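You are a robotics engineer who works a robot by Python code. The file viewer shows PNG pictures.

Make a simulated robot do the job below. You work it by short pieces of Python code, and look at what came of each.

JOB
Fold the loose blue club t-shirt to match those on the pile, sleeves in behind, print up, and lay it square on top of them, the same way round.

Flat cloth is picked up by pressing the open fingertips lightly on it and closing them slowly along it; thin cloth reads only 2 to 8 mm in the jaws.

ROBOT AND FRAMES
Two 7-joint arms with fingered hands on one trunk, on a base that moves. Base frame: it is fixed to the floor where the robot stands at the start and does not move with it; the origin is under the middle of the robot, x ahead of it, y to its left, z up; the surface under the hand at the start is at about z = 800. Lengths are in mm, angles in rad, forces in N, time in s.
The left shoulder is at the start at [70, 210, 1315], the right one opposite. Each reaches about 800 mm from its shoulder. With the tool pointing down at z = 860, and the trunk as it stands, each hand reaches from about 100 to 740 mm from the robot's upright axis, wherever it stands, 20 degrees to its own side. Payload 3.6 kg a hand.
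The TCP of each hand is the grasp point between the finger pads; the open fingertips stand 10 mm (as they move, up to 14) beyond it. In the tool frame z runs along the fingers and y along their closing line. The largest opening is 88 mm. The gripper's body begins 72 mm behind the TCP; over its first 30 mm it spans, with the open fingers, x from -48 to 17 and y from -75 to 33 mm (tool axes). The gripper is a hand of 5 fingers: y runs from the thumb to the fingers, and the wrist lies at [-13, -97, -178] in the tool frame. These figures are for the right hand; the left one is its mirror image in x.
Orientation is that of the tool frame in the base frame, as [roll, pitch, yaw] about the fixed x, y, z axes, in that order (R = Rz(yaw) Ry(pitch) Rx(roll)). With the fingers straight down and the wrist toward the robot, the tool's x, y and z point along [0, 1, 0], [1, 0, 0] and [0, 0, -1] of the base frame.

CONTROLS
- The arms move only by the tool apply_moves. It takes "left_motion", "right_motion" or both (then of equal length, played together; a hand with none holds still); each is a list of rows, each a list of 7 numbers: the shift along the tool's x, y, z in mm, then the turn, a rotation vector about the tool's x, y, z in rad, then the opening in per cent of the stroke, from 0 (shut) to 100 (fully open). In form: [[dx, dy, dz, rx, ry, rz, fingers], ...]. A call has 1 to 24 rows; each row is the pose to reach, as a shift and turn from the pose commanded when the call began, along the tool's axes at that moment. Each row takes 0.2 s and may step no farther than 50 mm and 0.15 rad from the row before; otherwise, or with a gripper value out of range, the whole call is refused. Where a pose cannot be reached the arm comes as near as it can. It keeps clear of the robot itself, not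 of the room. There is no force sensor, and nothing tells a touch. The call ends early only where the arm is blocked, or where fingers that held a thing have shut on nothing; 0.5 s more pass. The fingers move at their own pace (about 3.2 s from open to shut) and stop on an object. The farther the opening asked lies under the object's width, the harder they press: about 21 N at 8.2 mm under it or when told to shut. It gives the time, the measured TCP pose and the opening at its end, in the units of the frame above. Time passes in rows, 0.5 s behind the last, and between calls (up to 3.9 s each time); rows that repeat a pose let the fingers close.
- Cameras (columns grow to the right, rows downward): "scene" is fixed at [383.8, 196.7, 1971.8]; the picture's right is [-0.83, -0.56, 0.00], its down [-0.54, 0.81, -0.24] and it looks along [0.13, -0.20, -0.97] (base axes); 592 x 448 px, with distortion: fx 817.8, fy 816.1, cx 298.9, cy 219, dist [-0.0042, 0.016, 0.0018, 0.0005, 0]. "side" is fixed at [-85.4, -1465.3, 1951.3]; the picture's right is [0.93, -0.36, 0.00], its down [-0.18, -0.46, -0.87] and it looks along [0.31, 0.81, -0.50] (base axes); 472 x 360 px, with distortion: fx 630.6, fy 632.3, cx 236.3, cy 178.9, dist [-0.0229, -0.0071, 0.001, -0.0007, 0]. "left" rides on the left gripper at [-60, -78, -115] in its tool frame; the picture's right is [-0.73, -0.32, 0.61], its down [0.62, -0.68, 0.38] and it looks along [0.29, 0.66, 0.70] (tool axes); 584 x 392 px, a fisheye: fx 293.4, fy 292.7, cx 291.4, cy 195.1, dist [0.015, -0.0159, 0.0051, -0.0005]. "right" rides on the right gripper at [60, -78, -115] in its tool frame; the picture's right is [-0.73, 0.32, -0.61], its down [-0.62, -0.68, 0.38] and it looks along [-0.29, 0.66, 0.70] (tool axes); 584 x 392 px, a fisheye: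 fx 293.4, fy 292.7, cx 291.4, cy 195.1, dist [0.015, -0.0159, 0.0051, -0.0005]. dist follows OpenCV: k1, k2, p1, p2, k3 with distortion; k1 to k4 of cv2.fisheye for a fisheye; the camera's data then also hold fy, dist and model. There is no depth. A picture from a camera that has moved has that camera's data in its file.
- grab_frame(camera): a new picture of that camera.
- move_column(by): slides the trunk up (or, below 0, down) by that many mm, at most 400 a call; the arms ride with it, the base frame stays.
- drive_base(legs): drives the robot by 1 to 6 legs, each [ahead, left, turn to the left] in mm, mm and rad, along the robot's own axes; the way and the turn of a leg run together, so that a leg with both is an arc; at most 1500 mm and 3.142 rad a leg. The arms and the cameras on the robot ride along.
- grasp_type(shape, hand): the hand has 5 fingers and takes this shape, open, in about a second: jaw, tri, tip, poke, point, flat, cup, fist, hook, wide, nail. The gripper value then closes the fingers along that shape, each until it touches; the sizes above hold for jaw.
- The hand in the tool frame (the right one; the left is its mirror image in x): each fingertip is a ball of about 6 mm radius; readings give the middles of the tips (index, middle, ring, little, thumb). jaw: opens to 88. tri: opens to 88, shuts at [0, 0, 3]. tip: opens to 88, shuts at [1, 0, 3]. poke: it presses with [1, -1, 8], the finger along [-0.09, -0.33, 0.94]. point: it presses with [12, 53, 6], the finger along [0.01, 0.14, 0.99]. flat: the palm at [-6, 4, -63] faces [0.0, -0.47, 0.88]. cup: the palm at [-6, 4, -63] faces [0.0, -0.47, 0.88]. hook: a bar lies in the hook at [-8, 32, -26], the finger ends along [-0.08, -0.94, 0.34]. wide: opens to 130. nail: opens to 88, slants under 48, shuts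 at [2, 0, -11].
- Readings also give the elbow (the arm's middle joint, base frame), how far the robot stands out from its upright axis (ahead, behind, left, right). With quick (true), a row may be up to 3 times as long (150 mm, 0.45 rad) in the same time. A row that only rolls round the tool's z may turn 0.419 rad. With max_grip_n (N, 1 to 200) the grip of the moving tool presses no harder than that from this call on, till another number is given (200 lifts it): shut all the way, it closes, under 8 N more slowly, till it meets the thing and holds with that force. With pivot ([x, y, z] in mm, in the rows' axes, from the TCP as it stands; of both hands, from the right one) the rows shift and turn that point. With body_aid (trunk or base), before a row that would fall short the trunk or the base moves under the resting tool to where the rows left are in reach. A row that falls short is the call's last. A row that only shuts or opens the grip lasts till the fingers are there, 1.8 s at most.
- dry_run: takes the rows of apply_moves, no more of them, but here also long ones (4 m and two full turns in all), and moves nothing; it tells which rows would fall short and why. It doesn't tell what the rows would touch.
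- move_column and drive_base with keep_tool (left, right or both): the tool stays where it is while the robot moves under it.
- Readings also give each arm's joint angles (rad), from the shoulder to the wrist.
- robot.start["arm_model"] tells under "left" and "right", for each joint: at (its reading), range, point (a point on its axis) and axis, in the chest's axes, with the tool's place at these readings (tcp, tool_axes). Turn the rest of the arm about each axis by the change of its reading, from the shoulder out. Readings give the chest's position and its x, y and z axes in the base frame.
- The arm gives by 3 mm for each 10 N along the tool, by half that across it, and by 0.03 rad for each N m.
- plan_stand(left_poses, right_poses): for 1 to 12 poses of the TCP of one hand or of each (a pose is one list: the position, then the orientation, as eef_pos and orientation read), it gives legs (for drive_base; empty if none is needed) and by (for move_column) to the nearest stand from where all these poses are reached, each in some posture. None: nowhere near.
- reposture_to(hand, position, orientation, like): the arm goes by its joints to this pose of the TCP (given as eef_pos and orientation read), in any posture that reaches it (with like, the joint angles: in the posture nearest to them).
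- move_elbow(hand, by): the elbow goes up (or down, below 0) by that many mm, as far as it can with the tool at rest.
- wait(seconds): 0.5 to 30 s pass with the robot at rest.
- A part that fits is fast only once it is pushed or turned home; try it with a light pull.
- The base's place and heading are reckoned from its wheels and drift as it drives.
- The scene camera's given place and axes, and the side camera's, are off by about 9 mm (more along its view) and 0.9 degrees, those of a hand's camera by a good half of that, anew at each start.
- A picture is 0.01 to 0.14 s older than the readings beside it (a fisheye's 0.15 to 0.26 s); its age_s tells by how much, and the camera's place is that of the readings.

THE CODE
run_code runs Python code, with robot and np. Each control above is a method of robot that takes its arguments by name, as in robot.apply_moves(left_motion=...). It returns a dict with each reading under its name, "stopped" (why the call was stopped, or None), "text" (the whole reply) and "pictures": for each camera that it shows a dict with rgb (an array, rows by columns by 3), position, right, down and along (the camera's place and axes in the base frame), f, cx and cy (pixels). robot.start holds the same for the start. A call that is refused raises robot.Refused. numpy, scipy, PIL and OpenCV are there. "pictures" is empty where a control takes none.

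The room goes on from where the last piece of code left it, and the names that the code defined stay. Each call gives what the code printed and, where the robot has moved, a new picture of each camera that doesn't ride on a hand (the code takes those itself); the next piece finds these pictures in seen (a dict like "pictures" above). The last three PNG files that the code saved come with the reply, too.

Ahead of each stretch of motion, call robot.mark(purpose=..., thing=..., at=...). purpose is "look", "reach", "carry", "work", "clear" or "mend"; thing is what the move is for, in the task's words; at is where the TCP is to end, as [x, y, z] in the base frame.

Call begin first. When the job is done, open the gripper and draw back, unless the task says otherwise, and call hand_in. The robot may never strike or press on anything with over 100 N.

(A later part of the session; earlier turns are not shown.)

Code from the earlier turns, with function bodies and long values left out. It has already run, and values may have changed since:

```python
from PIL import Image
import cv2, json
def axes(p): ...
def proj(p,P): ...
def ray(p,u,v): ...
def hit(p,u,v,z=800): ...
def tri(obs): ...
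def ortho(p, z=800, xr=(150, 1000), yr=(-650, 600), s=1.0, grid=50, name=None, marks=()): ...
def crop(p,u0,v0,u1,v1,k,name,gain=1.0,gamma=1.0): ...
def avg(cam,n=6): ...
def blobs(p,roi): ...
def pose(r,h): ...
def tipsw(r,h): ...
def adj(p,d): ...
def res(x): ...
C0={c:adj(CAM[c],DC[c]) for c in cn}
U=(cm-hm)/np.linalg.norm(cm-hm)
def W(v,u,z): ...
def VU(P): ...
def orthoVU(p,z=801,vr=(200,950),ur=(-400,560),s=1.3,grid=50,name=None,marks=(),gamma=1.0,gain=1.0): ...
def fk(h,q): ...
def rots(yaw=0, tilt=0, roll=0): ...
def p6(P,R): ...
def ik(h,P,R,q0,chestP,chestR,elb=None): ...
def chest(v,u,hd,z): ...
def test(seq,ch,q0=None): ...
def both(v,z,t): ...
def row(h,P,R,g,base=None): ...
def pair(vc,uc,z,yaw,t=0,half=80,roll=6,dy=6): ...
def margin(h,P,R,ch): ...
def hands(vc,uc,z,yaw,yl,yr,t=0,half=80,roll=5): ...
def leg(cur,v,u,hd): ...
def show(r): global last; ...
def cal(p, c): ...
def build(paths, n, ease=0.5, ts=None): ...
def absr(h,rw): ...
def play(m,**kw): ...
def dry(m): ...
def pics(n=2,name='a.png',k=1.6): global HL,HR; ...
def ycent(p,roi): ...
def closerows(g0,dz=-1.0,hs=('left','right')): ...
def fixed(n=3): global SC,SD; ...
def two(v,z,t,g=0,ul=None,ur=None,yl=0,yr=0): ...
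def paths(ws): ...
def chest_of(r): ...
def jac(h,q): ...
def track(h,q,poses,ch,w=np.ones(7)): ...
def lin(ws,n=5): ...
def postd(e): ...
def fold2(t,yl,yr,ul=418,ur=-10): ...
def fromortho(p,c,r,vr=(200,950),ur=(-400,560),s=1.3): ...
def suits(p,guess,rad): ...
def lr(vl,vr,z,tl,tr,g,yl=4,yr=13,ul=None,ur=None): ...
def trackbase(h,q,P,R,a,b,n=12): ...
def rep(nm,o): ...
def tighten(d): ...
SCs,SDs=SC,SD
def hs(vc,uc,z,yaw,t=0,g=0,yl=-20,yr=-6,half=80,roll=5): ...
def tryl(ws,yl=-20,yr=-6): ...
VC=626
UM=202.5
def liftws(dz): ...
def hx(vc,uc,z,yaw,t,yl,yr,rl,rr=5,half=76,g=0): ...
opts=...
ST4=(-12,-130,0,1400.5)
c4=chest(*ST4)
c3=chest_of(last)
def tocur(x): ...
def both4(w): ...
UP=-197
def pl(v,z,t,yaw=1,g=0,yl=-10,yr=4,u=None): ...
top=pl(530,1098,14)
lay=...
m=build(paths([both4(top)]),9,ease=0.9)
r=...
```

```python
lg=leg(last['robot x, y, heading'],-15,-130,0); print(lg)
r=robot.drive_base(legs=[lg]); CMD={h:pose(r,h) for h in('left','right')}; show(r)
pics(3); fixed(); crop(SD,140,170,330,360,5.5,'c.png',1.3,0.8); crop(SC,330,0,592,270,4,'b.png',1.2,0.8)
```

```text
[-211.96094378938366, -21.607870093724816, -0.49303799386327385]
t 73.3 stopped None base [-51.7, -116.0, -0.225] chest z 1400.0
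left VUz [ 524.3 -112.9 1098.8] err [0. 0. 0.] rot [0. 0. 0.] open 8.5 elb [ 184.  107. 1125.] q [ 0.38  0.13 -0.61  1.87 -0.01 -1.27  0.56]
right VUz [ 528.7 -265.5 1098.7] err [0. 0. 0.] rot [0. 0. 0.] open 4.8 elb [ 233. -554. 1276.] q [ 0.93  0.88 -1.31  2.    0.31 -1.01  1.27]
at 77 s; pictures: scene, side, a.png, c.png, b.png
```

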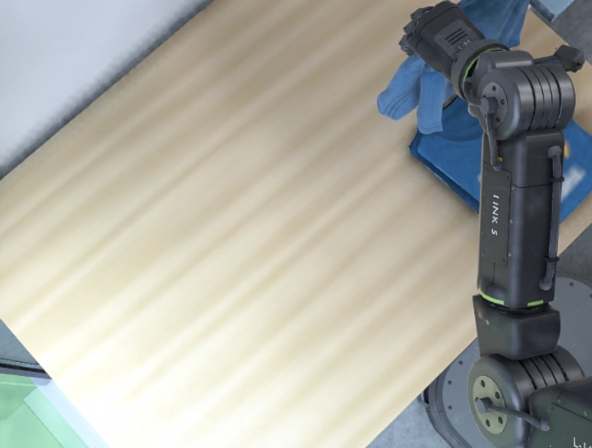

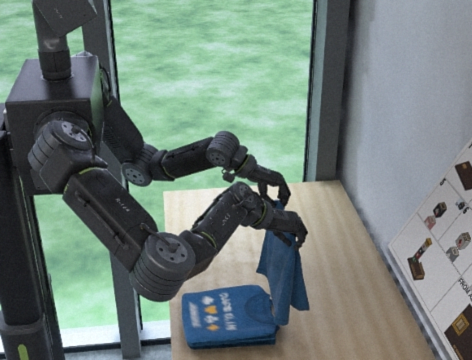

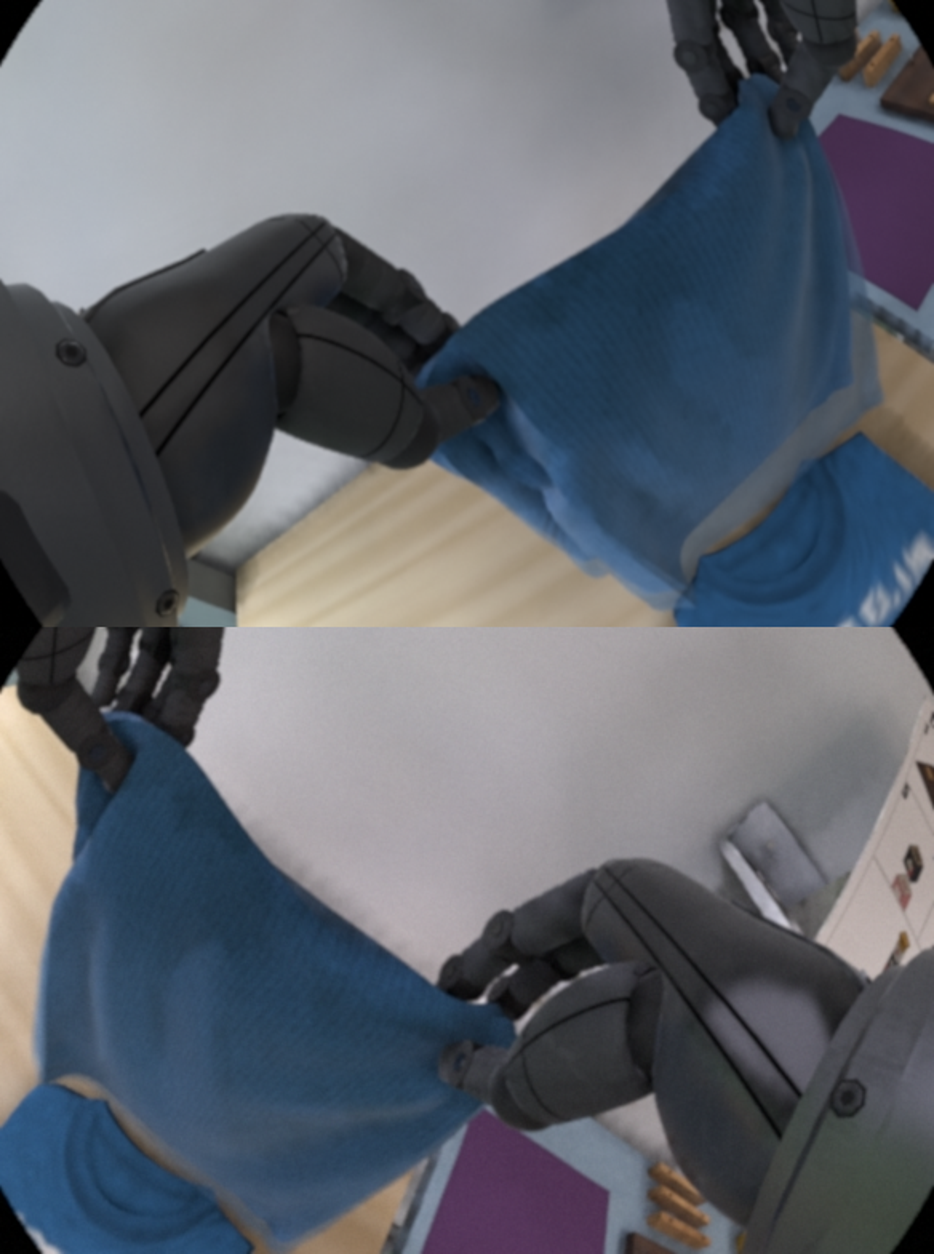

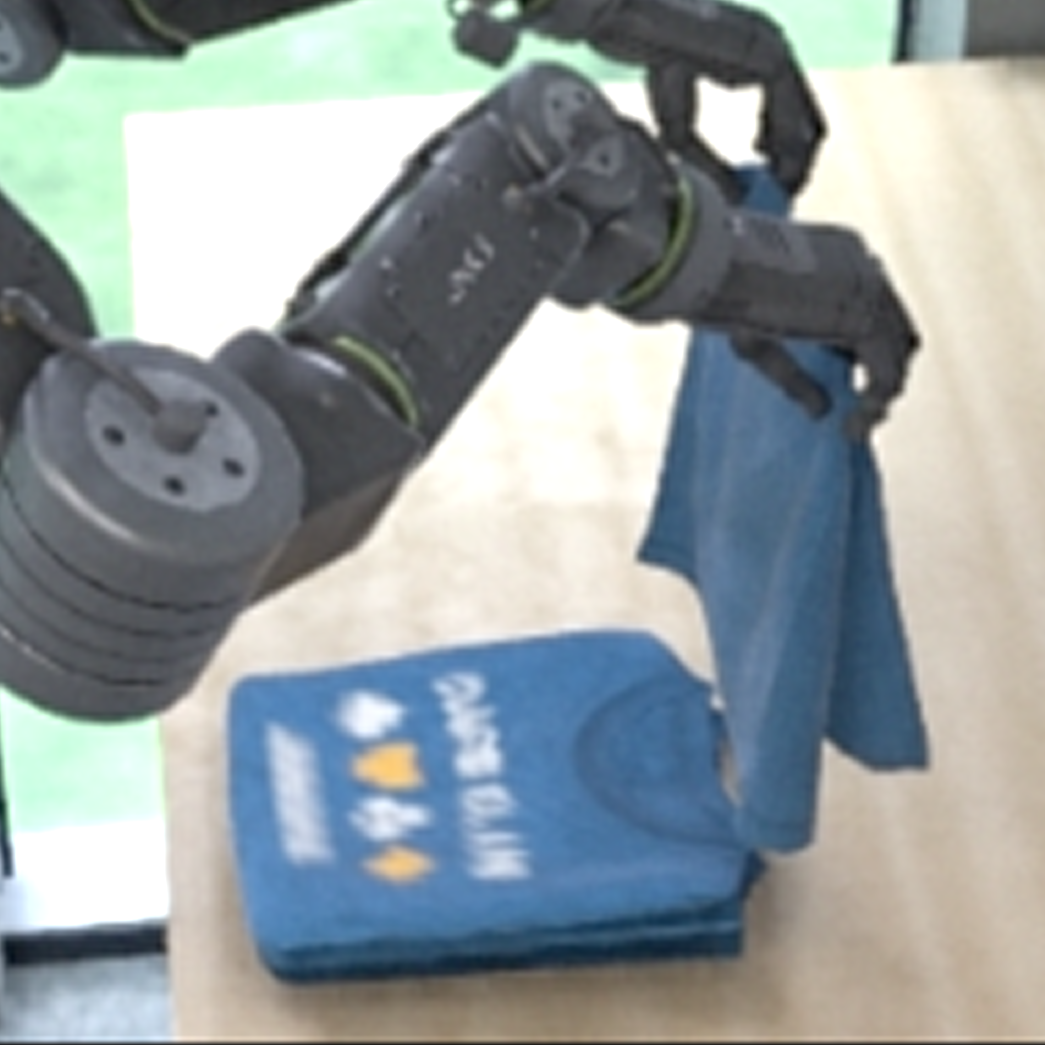

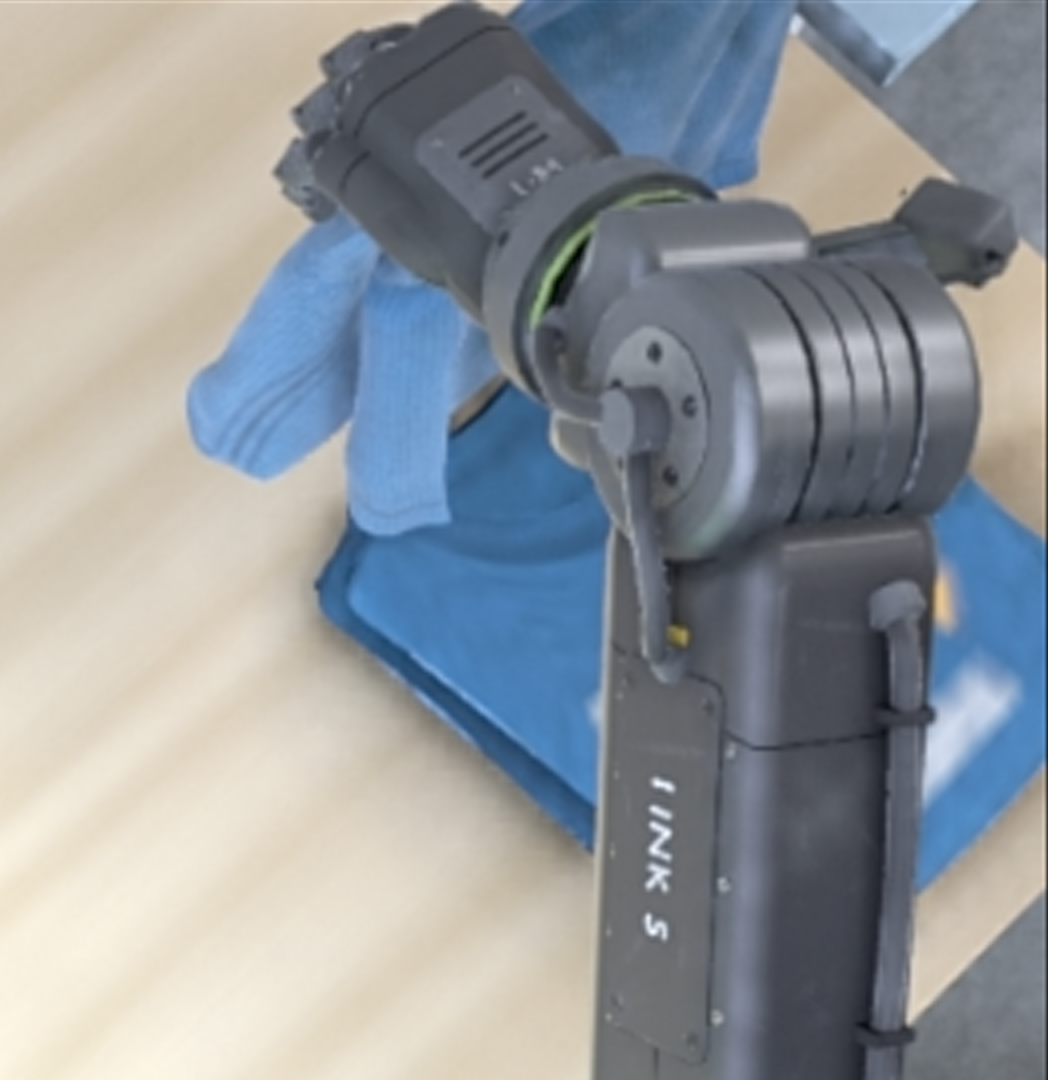

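```python
pics(3); fixed()
kw=dict(vr=(330,600),ur=(-340,-60),s=1.7,gain=1.2,grid=10)
ims=[orthoVU(p,834,**kw) for p in (HL,HR,C0['side'],SCs)]
Image.fromarray(np.vstack([np.hstack(ims[:2]),np.hstack(ims[2:])])).save('b.png')
o=crop(SD,230,170,330,340,6.5,None,1.3,0.8)
for h in('left','right'):
    for uv in proj(SD,tipsw(last,h)): cv2.circle(o,(int((uv[0]-230)*6.5),int((uv[1]-170)*6.5)),4,(255,0,255),-1)
o2=crop(SC,360,0,530,170,6.5,None,1.2,0.8)
for uv in proj(SC,tipsw(last,'left')): cv2.circle(o2,(int((uv[0]-360)*6.5),int((uv[1])*6.5)),4,(255,0,255),-1)
Image.fromarray(np.hstack([o,o2])).save('c.png')
```

```text
at 77 s; pictures: a.png, b.png, c.png
```

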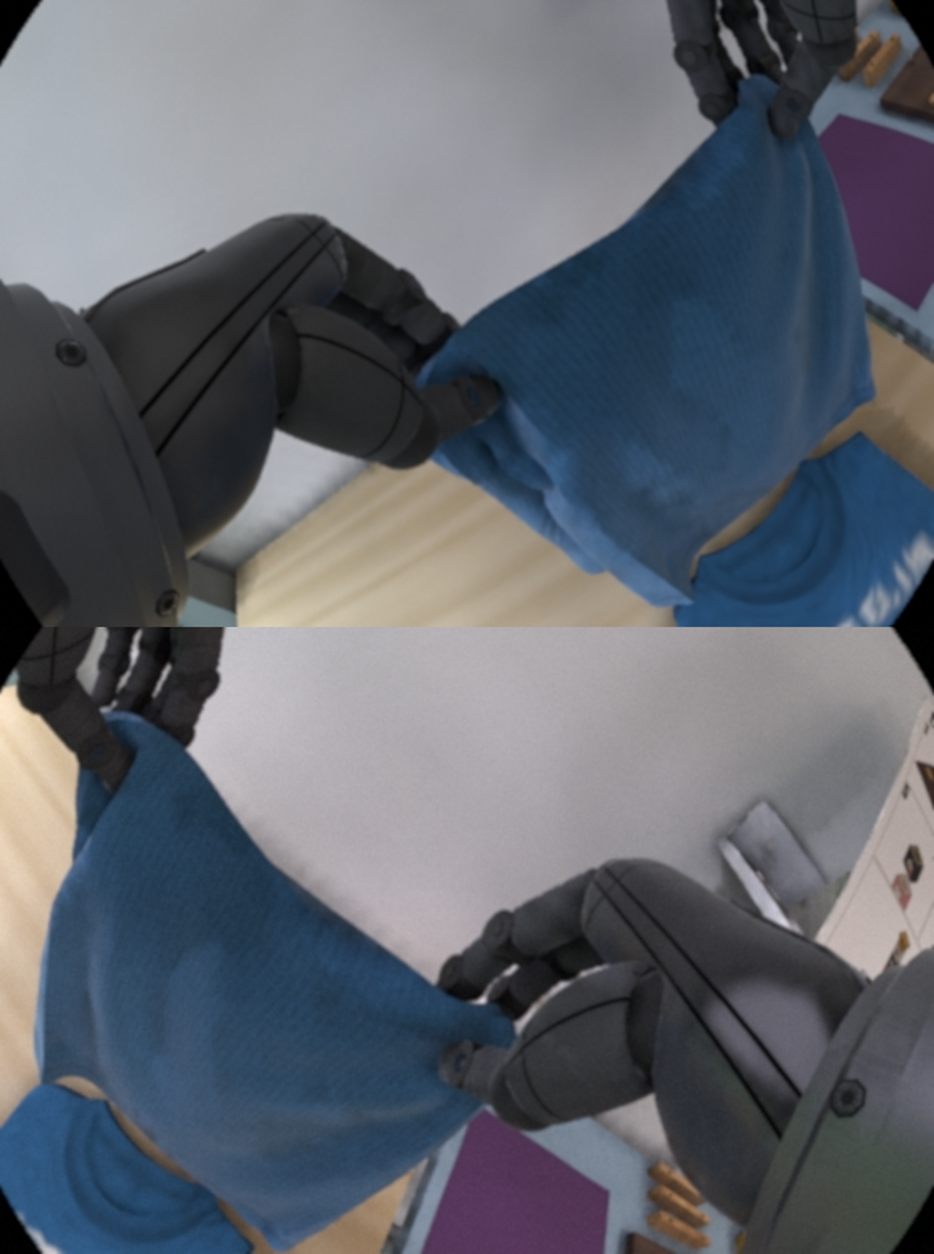

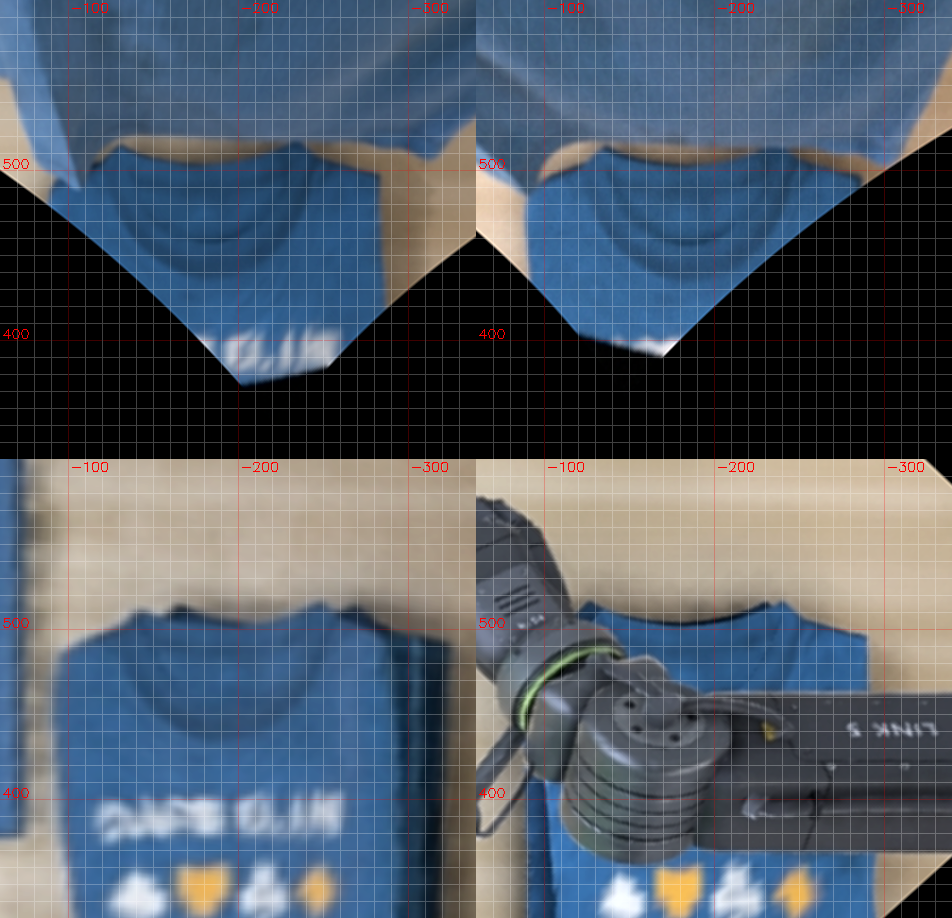

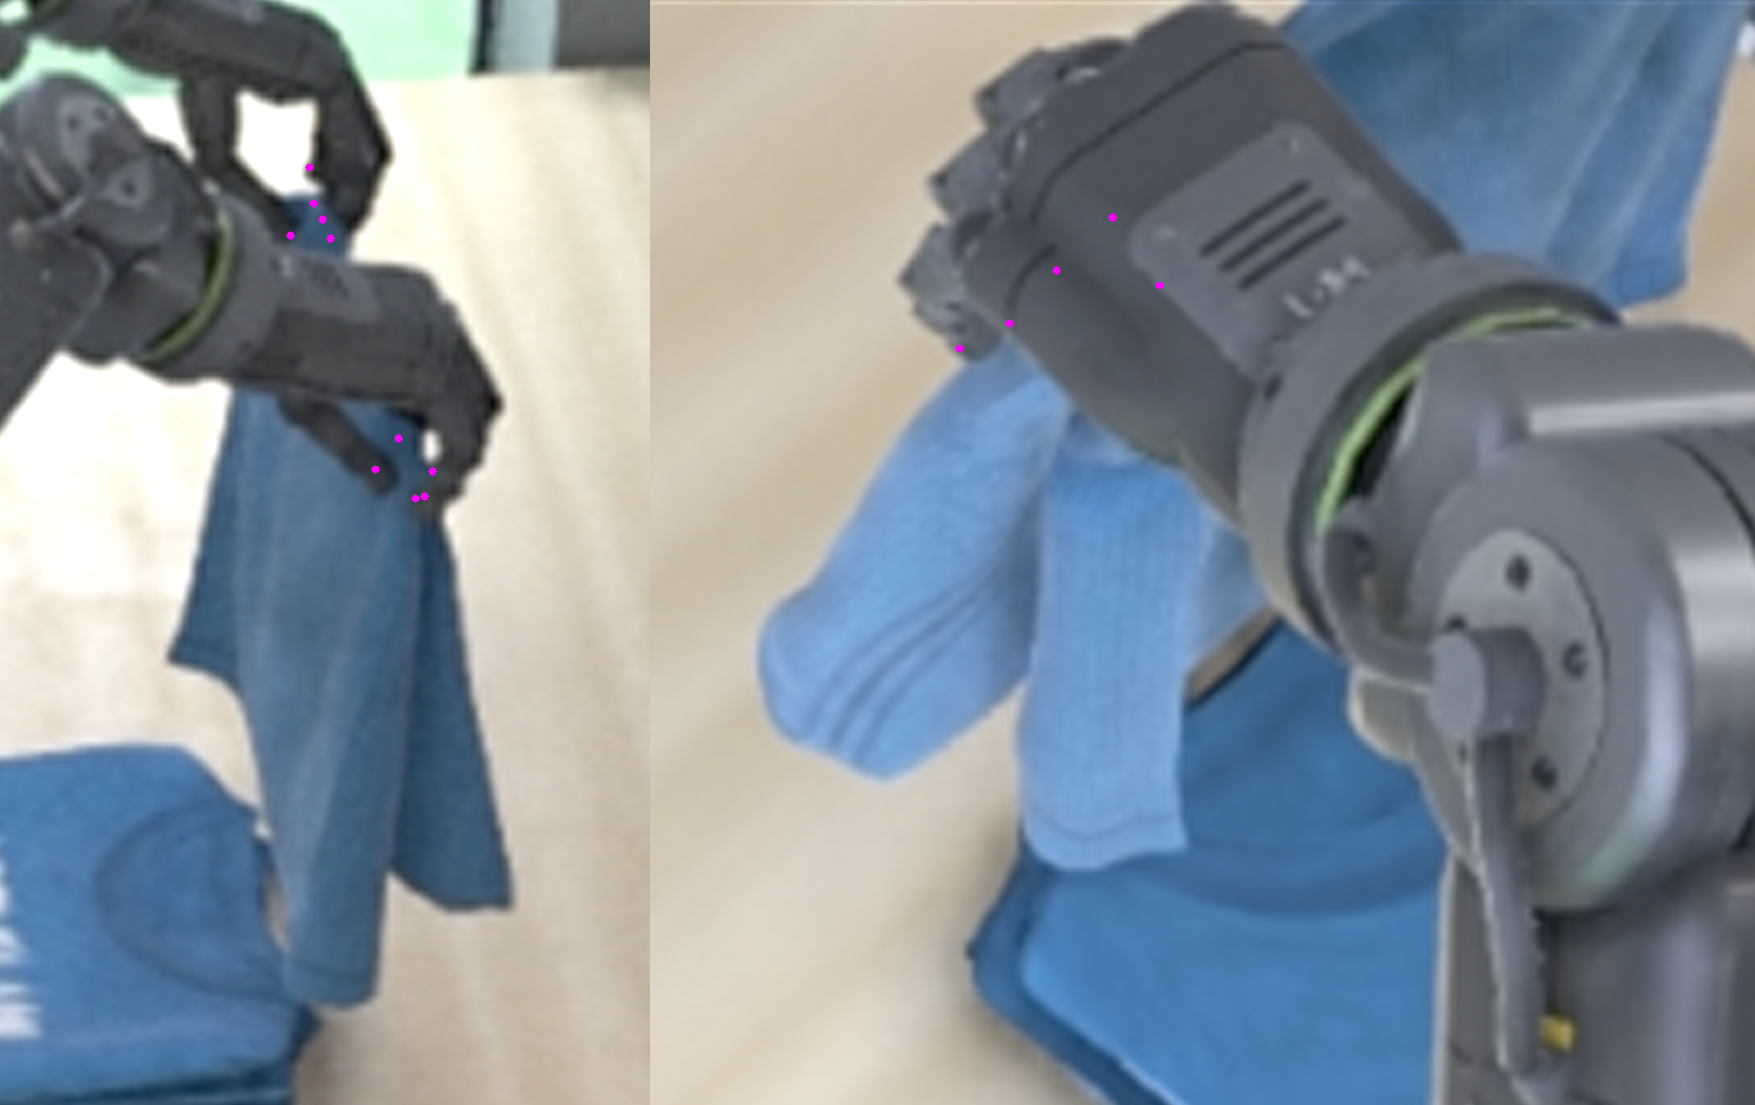

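```python
f=lambda x,y:(x/1.6-.2,y/1.6-.2)
for nm,a,b in (('hemL',f(690,603),f(41,1080-627)),('hemR',f(874,397),f(275,1248-627)),('pile shR',f(862,433),f(251,1243-627)),('pile colL',f(700,556),f(104,1101-627))):
    X,e=tri([(HL,*a),(HR,*b)]); print(nm,VU(X).round(1),e)
X,e=tri([(SC,360+(1185-650)/6.5,848/6.5),(SD,230+168/6.5,170+660/6.5)]); print('hemL fixed',VU(X).round(1),e)
for nm,uv,u in (('shoulder R',(511,908),-290),('hem R',(345,1004),-288)):
    d=ray(SD,230+uv[0]/6.5,170+uv[1]/6.5); print(nm,VU(SD['position']+d*((u-SD['position']@U)/(d@U))).round())
for nm,uv in (('shoulder L',(760,660)),('sleeve seam',(885,778)),('hem loop',(1060,865))):
    print(nm,VU(hit(SC,360+(uv[0]-650)/6.5,uv[1]/6.5,890)).round())
```

```text
hemL [ 476.3 -111.2  893.5] [array([0.1, 0.1]), array([ 0.1, -0.1])]
hemR [ 494.4 -290.9  880.4] [array([-0., -0.]), array([-0.,  0.])]
pile shR [ 496.5 -283.1  833.1] [array([-0.8, -0.6]), array([-0.4,  0.9])]
pile colL [ 518.2 -130.2  817.3] [array([0.9, 0.8]), array([ 0.6, -1.1])]
hemL fixed [ 473.9 -118.9  898.5] [array([-0.8, -0.9]), array([-0.6,  0.1])]
shoulder R [ 581. -290.  903.]
hem R [ 519. -288.  861.]
shoulder L [566. -86. 890.]
sleeve seam [529. -87. 890.]
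hem loop [ 489. -100.  890.]
at 77 s; pictures: none, as the robot has not moved
```

```python
def pl(v,z,t,g=0,yaw=1.5,yl=-8,yr=3,half=76):
    return hx(v,-190-(527-v)*0.022,z,yaw,t,yl,yr,5,5,half,g)
A=[pl(547,1068,14),pl(541,1041,15),pl(502,1034,17),pl(462,1016,20),pl(425,983,24)]
B=[pl(372,929,30),pl(325,883,35),pl(286,854,38)]
C=[pl(270,862,38,40),pl(245,885,35,45),pl(215,950,25,60)]
dry(build(paths(A+B+C),24,ease=0))
m=build(paths(A),14,ease=0.5)
if dry(m):
    robot.mark(purpose='carry',thing="the folded t-shirt onto the pile",at=B[-1][0][0].tolist())
    r=play(m); pics(2); fixed(); crop(SD,140,170,330,360,5.5,'c.png',1.3,0.8); crop(SC,330,0,592,270,4,'b.png',1.2,0.8)
```

```text
every row is in reach
every row is in reach
t 80.2 stopped None base [-51.7, -116.0, -0.225] chest z 1399.7
left VUz [ 421.6 -116.5  983.2] err [-1.4 -0.3  0.2] rot [ 0.2 -0.1  0.1] open 8.1 elb [  74.  153. 1101.] q [ 0.03  0.3  -0.85  1.9  -0.56 -0.91  1.02]
right VUz [ 425.9 -267.9  983.2] err [-1.1  0.3  0.2] rot [ 0.1  0.1 -0. ] open 4.4 elb [ 155. -557. 1210.] q [ 0.46  0.89 -1.36  2.03 -0.51 -0.99  1.68]
at 81 s; pictures: scene, side, a.png, c.png, b.png
```

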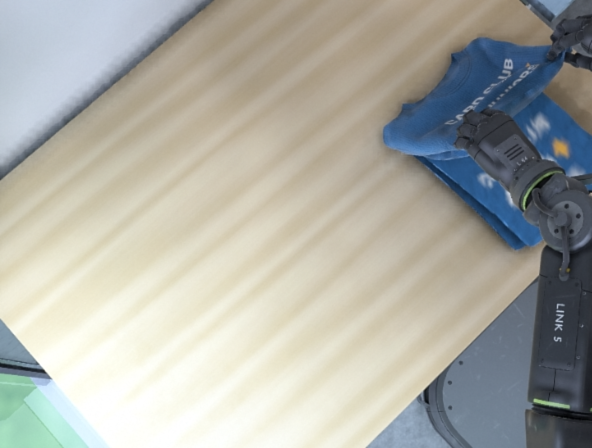

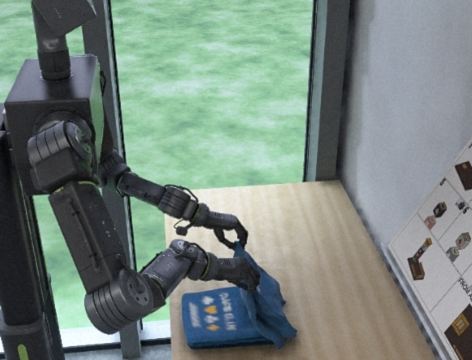

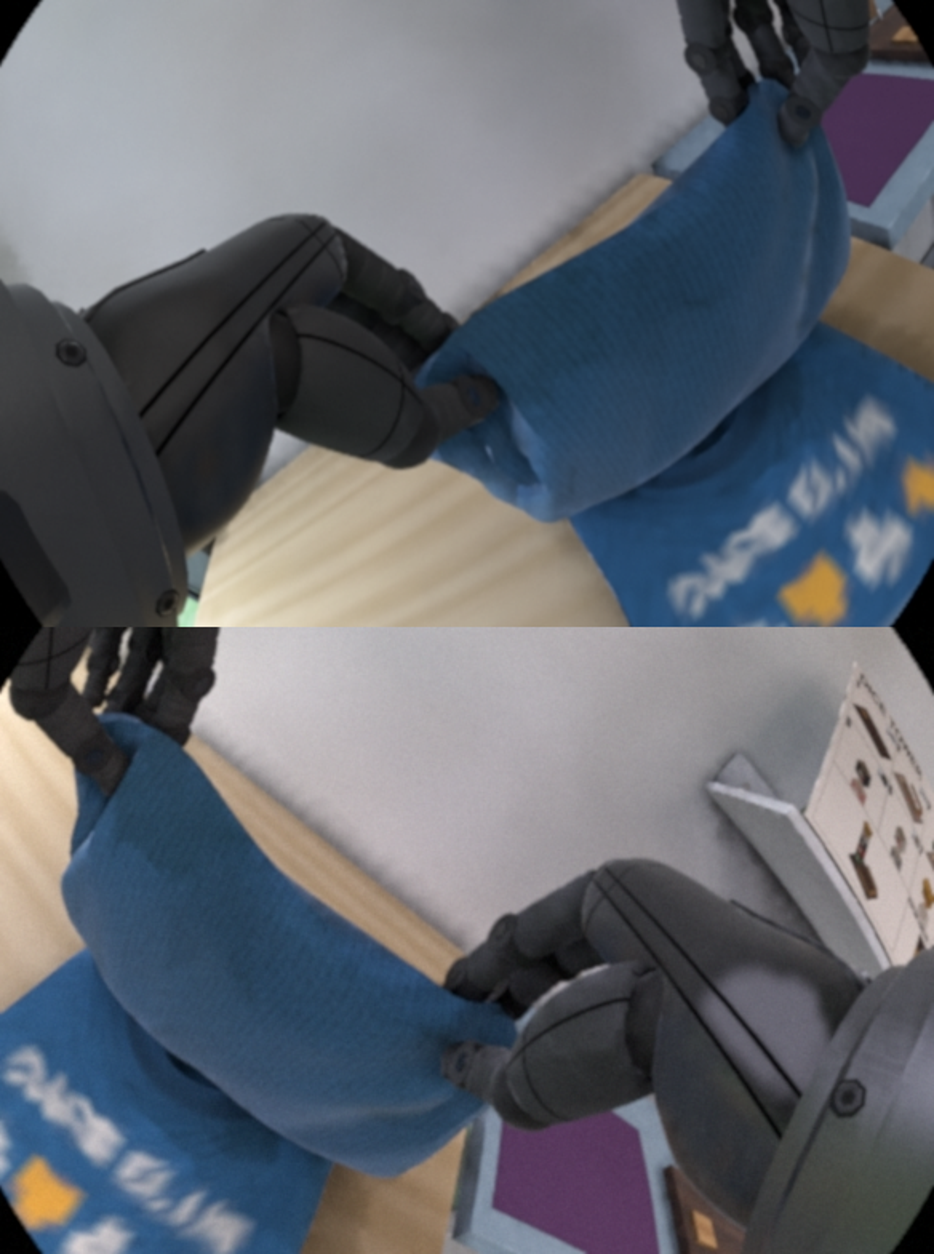

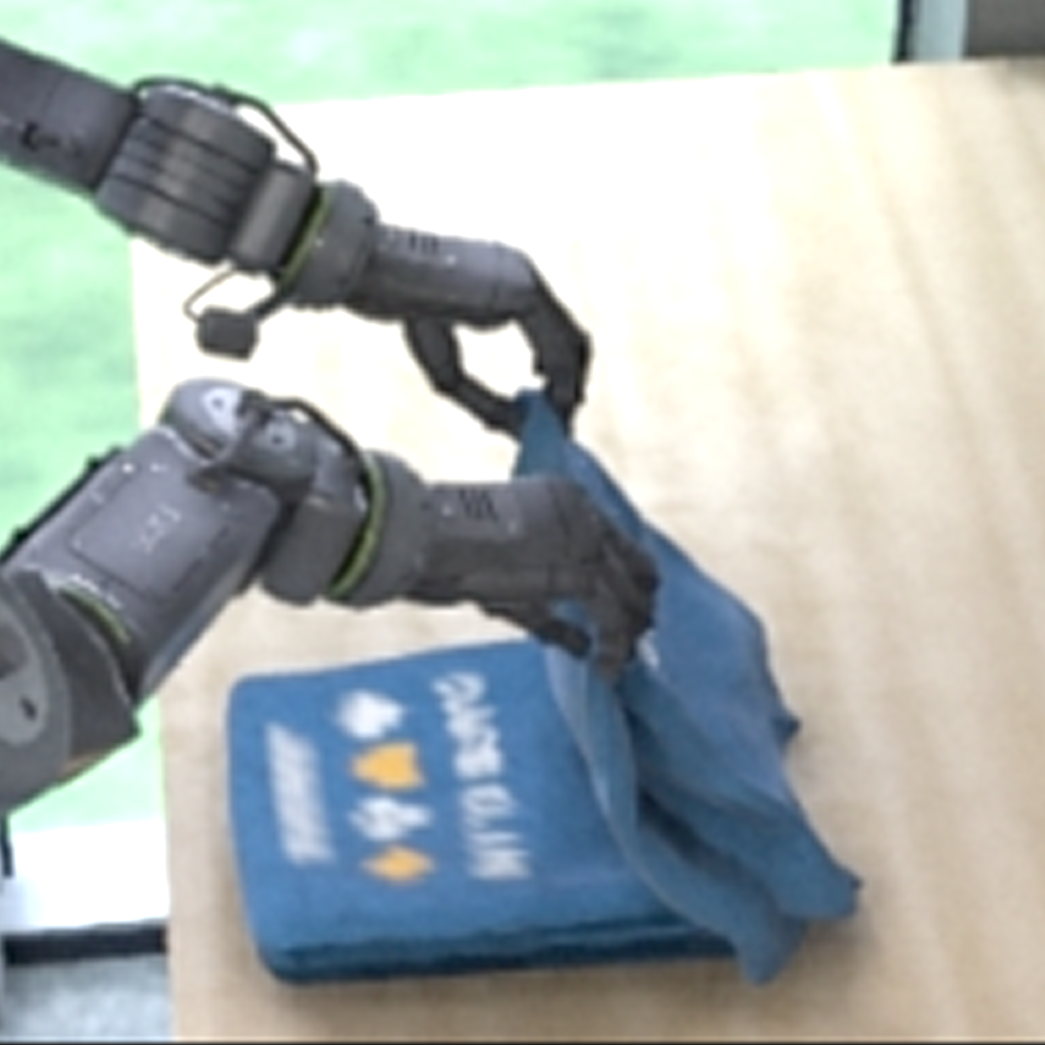

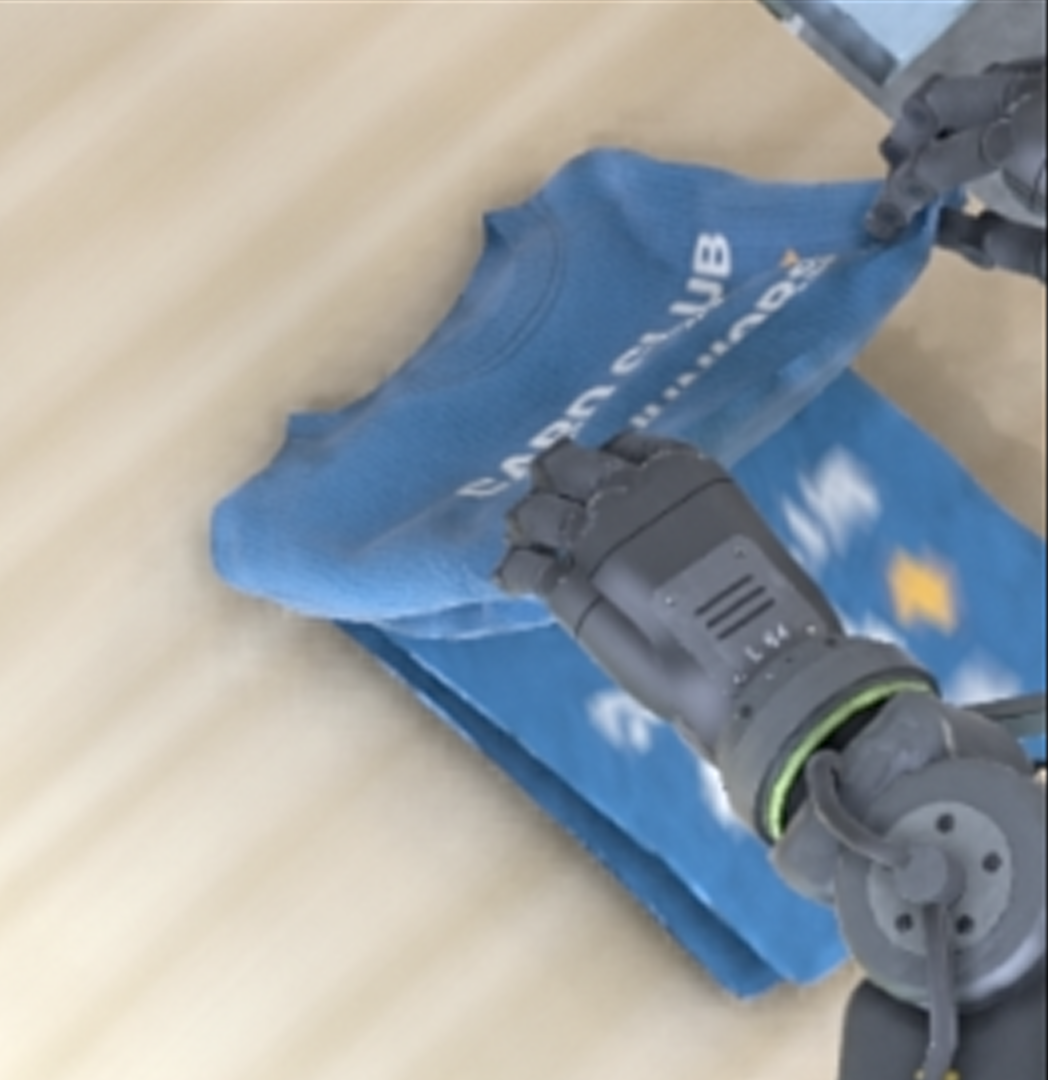

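```python
o0=orthoVU(SC,834,(220,600),(-350,-40),2.0,gain=1.2,grid=10)
m=build(paths(B),10,ease=0.6)
if dry(m):
    r=play(m); pics(2); fixed(); crop(SD,140,220,330,360,5.5,'c.png',1.3,0.8)
    o1=orthoVU(SC,850,(220,600),(-350,-40),2.0,gain=1.2,grid=10)
    Image.fromarray(np.hstack([o0,o1])).save('b.png')
```

```text
every row is in reach
t 83.5 stopped None base [-51.7, -116.0, -0.225] chest z 1400.3
left VUz [ 282.9 -119.2  855.4] err [-1.1  0.1  1.4] rot [-0.1 -0.1  0.1] open 8.1 elb [ -13.  140. 1104.] q [-0.25  0.27 -1.01  1.41 -1.77 -0.84  2.11]
right VUz [ 286.9 -270.4  856. ] err [-1.1  0.9  2. ] rot [-0.2 -0.1 -0.1] open 3.7 elb [  73. -512. 1147.] q [ 0.07  0.7  -1.5   1.54 -1.41 -1.19  2.31]
at 84 s; pictures: scene, side, a.png, c.png, b.png
```

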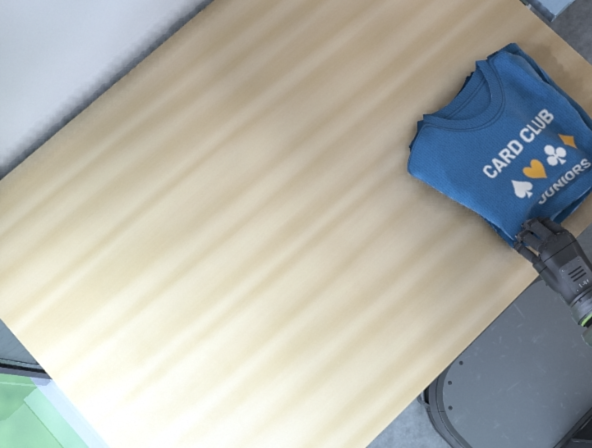

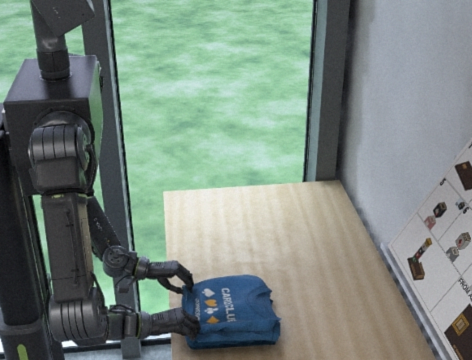

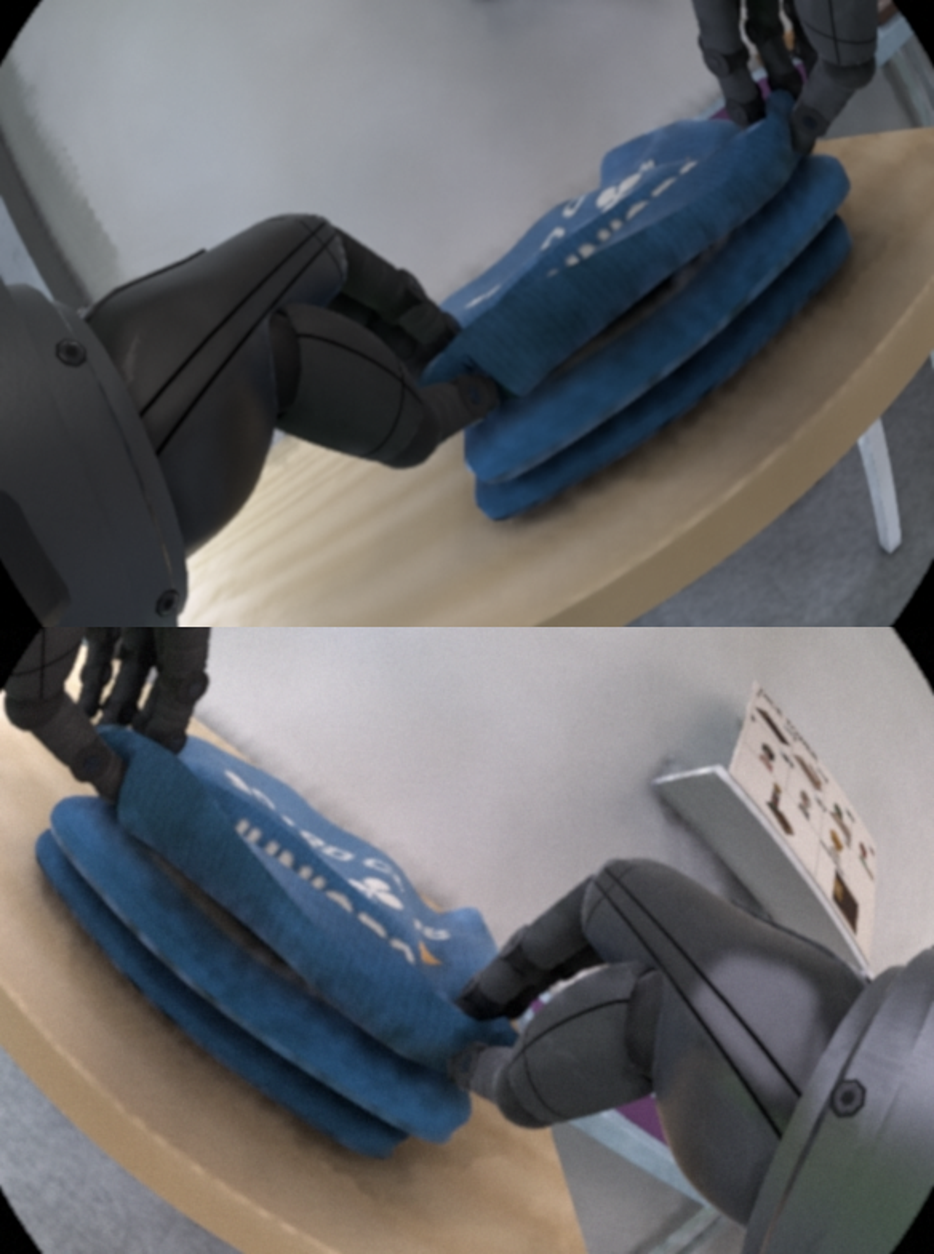

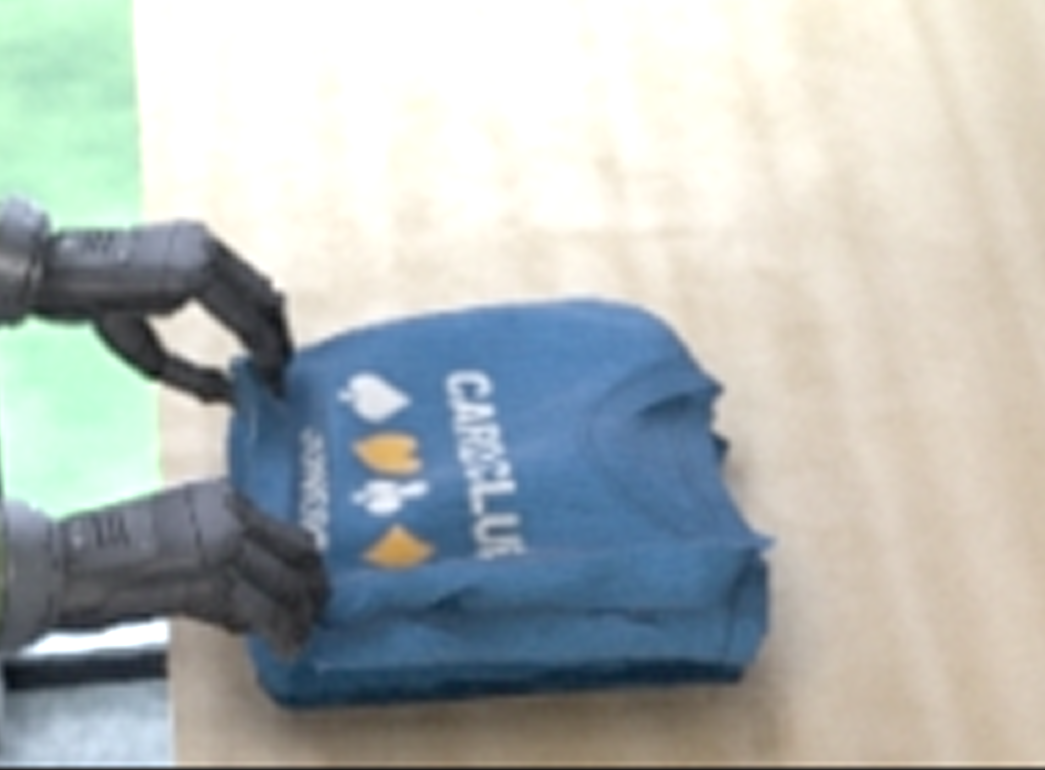

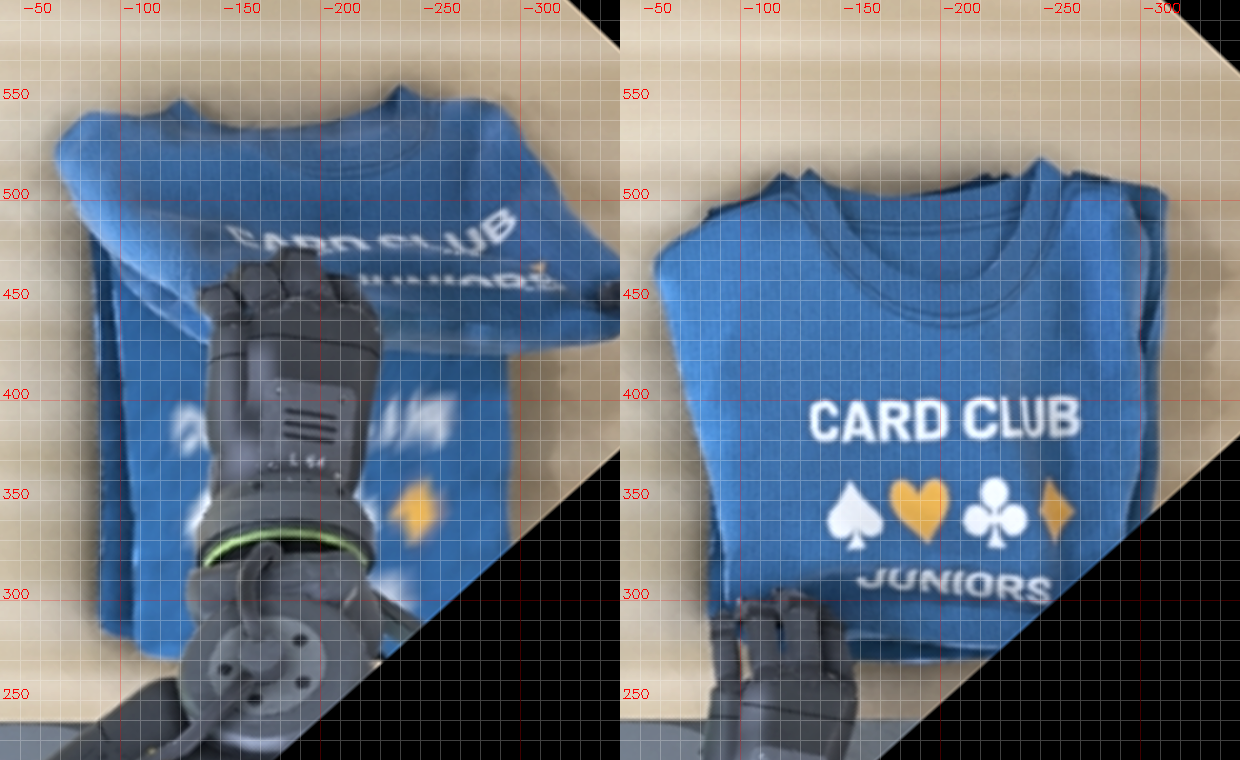

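```python
fixed(8)
crop(SC,392,20,592,260,5,'a.png',1.3,0.8)
crop(SD,170,262,290,360,10,'b.png',1.4,0.8)
a=suits(SC,[(522,188),(535,170),(556,155),(568,141)],(9,9)); b=suits(SD,[(208.5,292),(210.5,302.5),(210.5,310),(212.5,319.5)],(7,4))
for x,y in zip(a,b):
    X,e=tri([(SC,*x),(SD,*y)]); print(VU(X).round(1),e)
```

```text
[ 342.2 -149.6  867.2] [array([-0.6, -0.6]), array([-0.5,  0. ])]
[ 347.  -185.6  862.9] [array([-0.2, -0.2]), array([-0.1,  0. ])]
[ 343.6 -219.4  869.1] [array([-0.6, -0.6]), array([-0.5,  0. ])]
[ 345.4 -251.2  862.6] [array([-0.2, -0.2]), array([-0.2,  0. ])]
at 84 s; pictures: a.png, b.png
```

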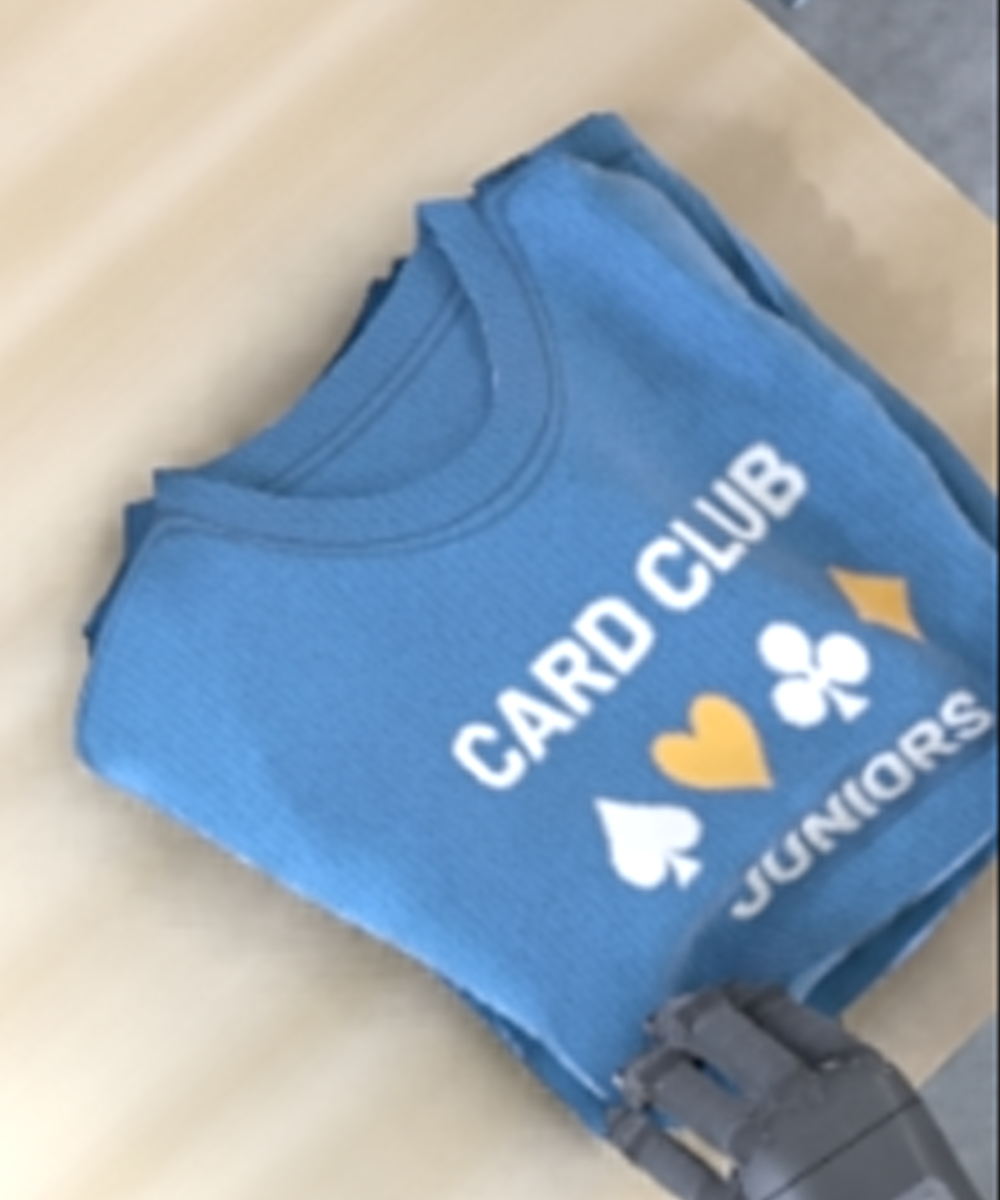

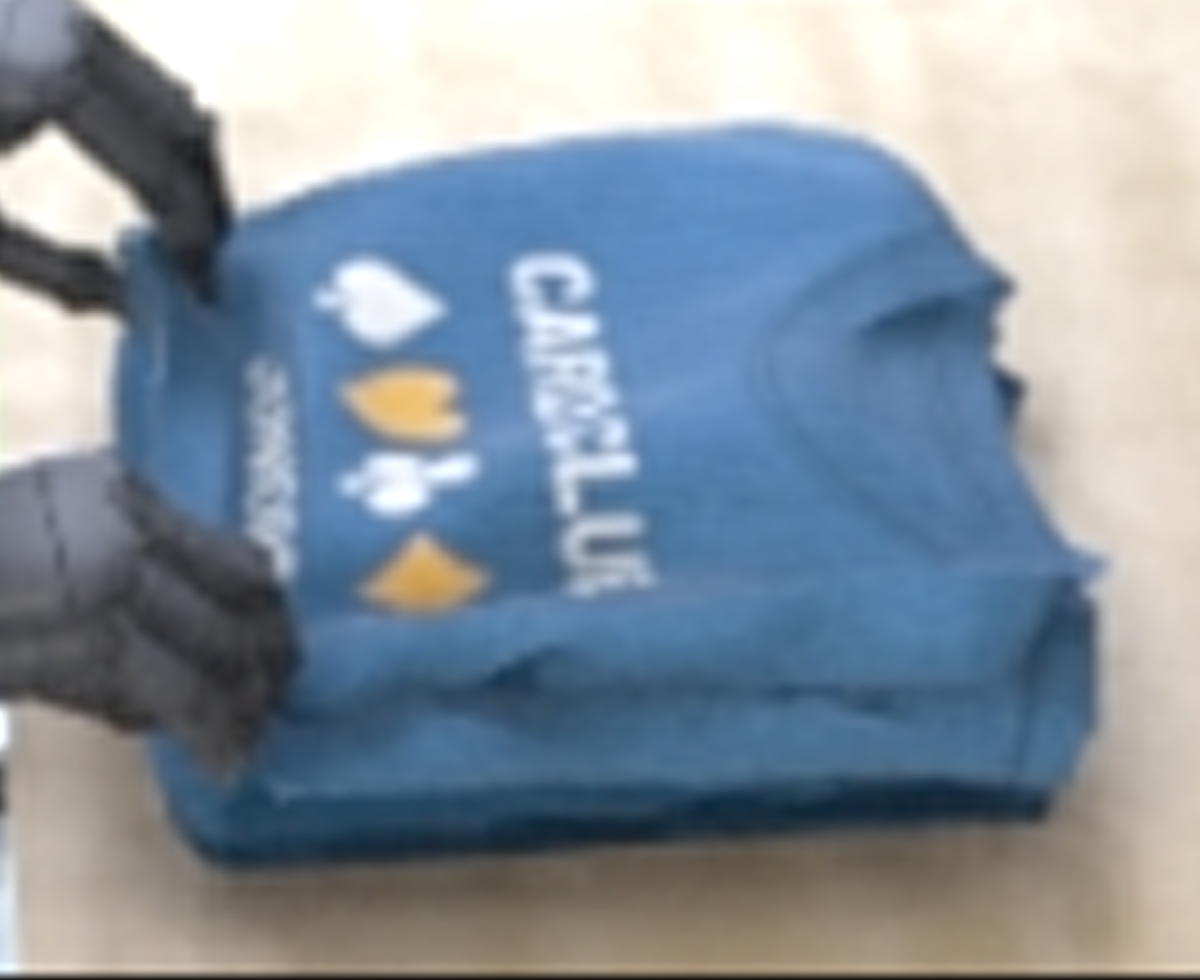

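```python
sc=lambda x,y:(392+x/5,20+y/5); sd=lambda x,y:(170+x/10,262+y/10)
for nm,a,b in (('collar tip L',(157,470),(1016,288)),('collar tip R',(418,205),(1108,558)),('neck front',(490,505),(752,365)),('C',(478,768),(545,268)),('shoulder L',(78,745),(850,135)),('shoulder R',(565,155),(1035,640)),('hem corner R',(605,113),(1090,700)),('edge R notch',(775,305),(850,700))):
    X,e=tri([(SC,*sc(*a)),(SD,*sd(*b))]); print(nm,VU(X).round(1),e)
crop(HL,280,40,560,330,4,'a.png',1.5,0.8); crop(HR,10,40,340,350,3.5,'b.png',1.5,0.8)
```

```text
collar tip L [ 516.5 -137.5  843.6] [array([-0.1, -0.1]), array([-0.1,  0. ])]
collar tip R [ 520.8 -250.5  848.7] [array([0.1, 0.1]), array([ 0.1, -0. ])]
neck front [ 438.5 -189.   869.1] [array([0.6, 0.6]), array([ 0.4, -0.1])]
C [ 388.9 -133.2  860.4] [array([-0.1, -0.1]), array([-0.1,  0. ])]
shoulder L [478.  -62.9 839.9] [array([-2.1, -2.4]), array([-1.6,  0.3])]
shoulder R [ 497.7 -288.   858.9] [array([1.3, 1.6]), array([ 1.2, -0.2])]
hem corner R [ 503.6 -308.3  856.2] [array([-0.6, -0.7]), array([-0.5,  0.1])]
edge R notch [ 436.6 -300.9  855.8] [array([-4.4, -5. ]), array([-3.9,  0.6])]
at 84 s; pictures: a.png, b.png
```

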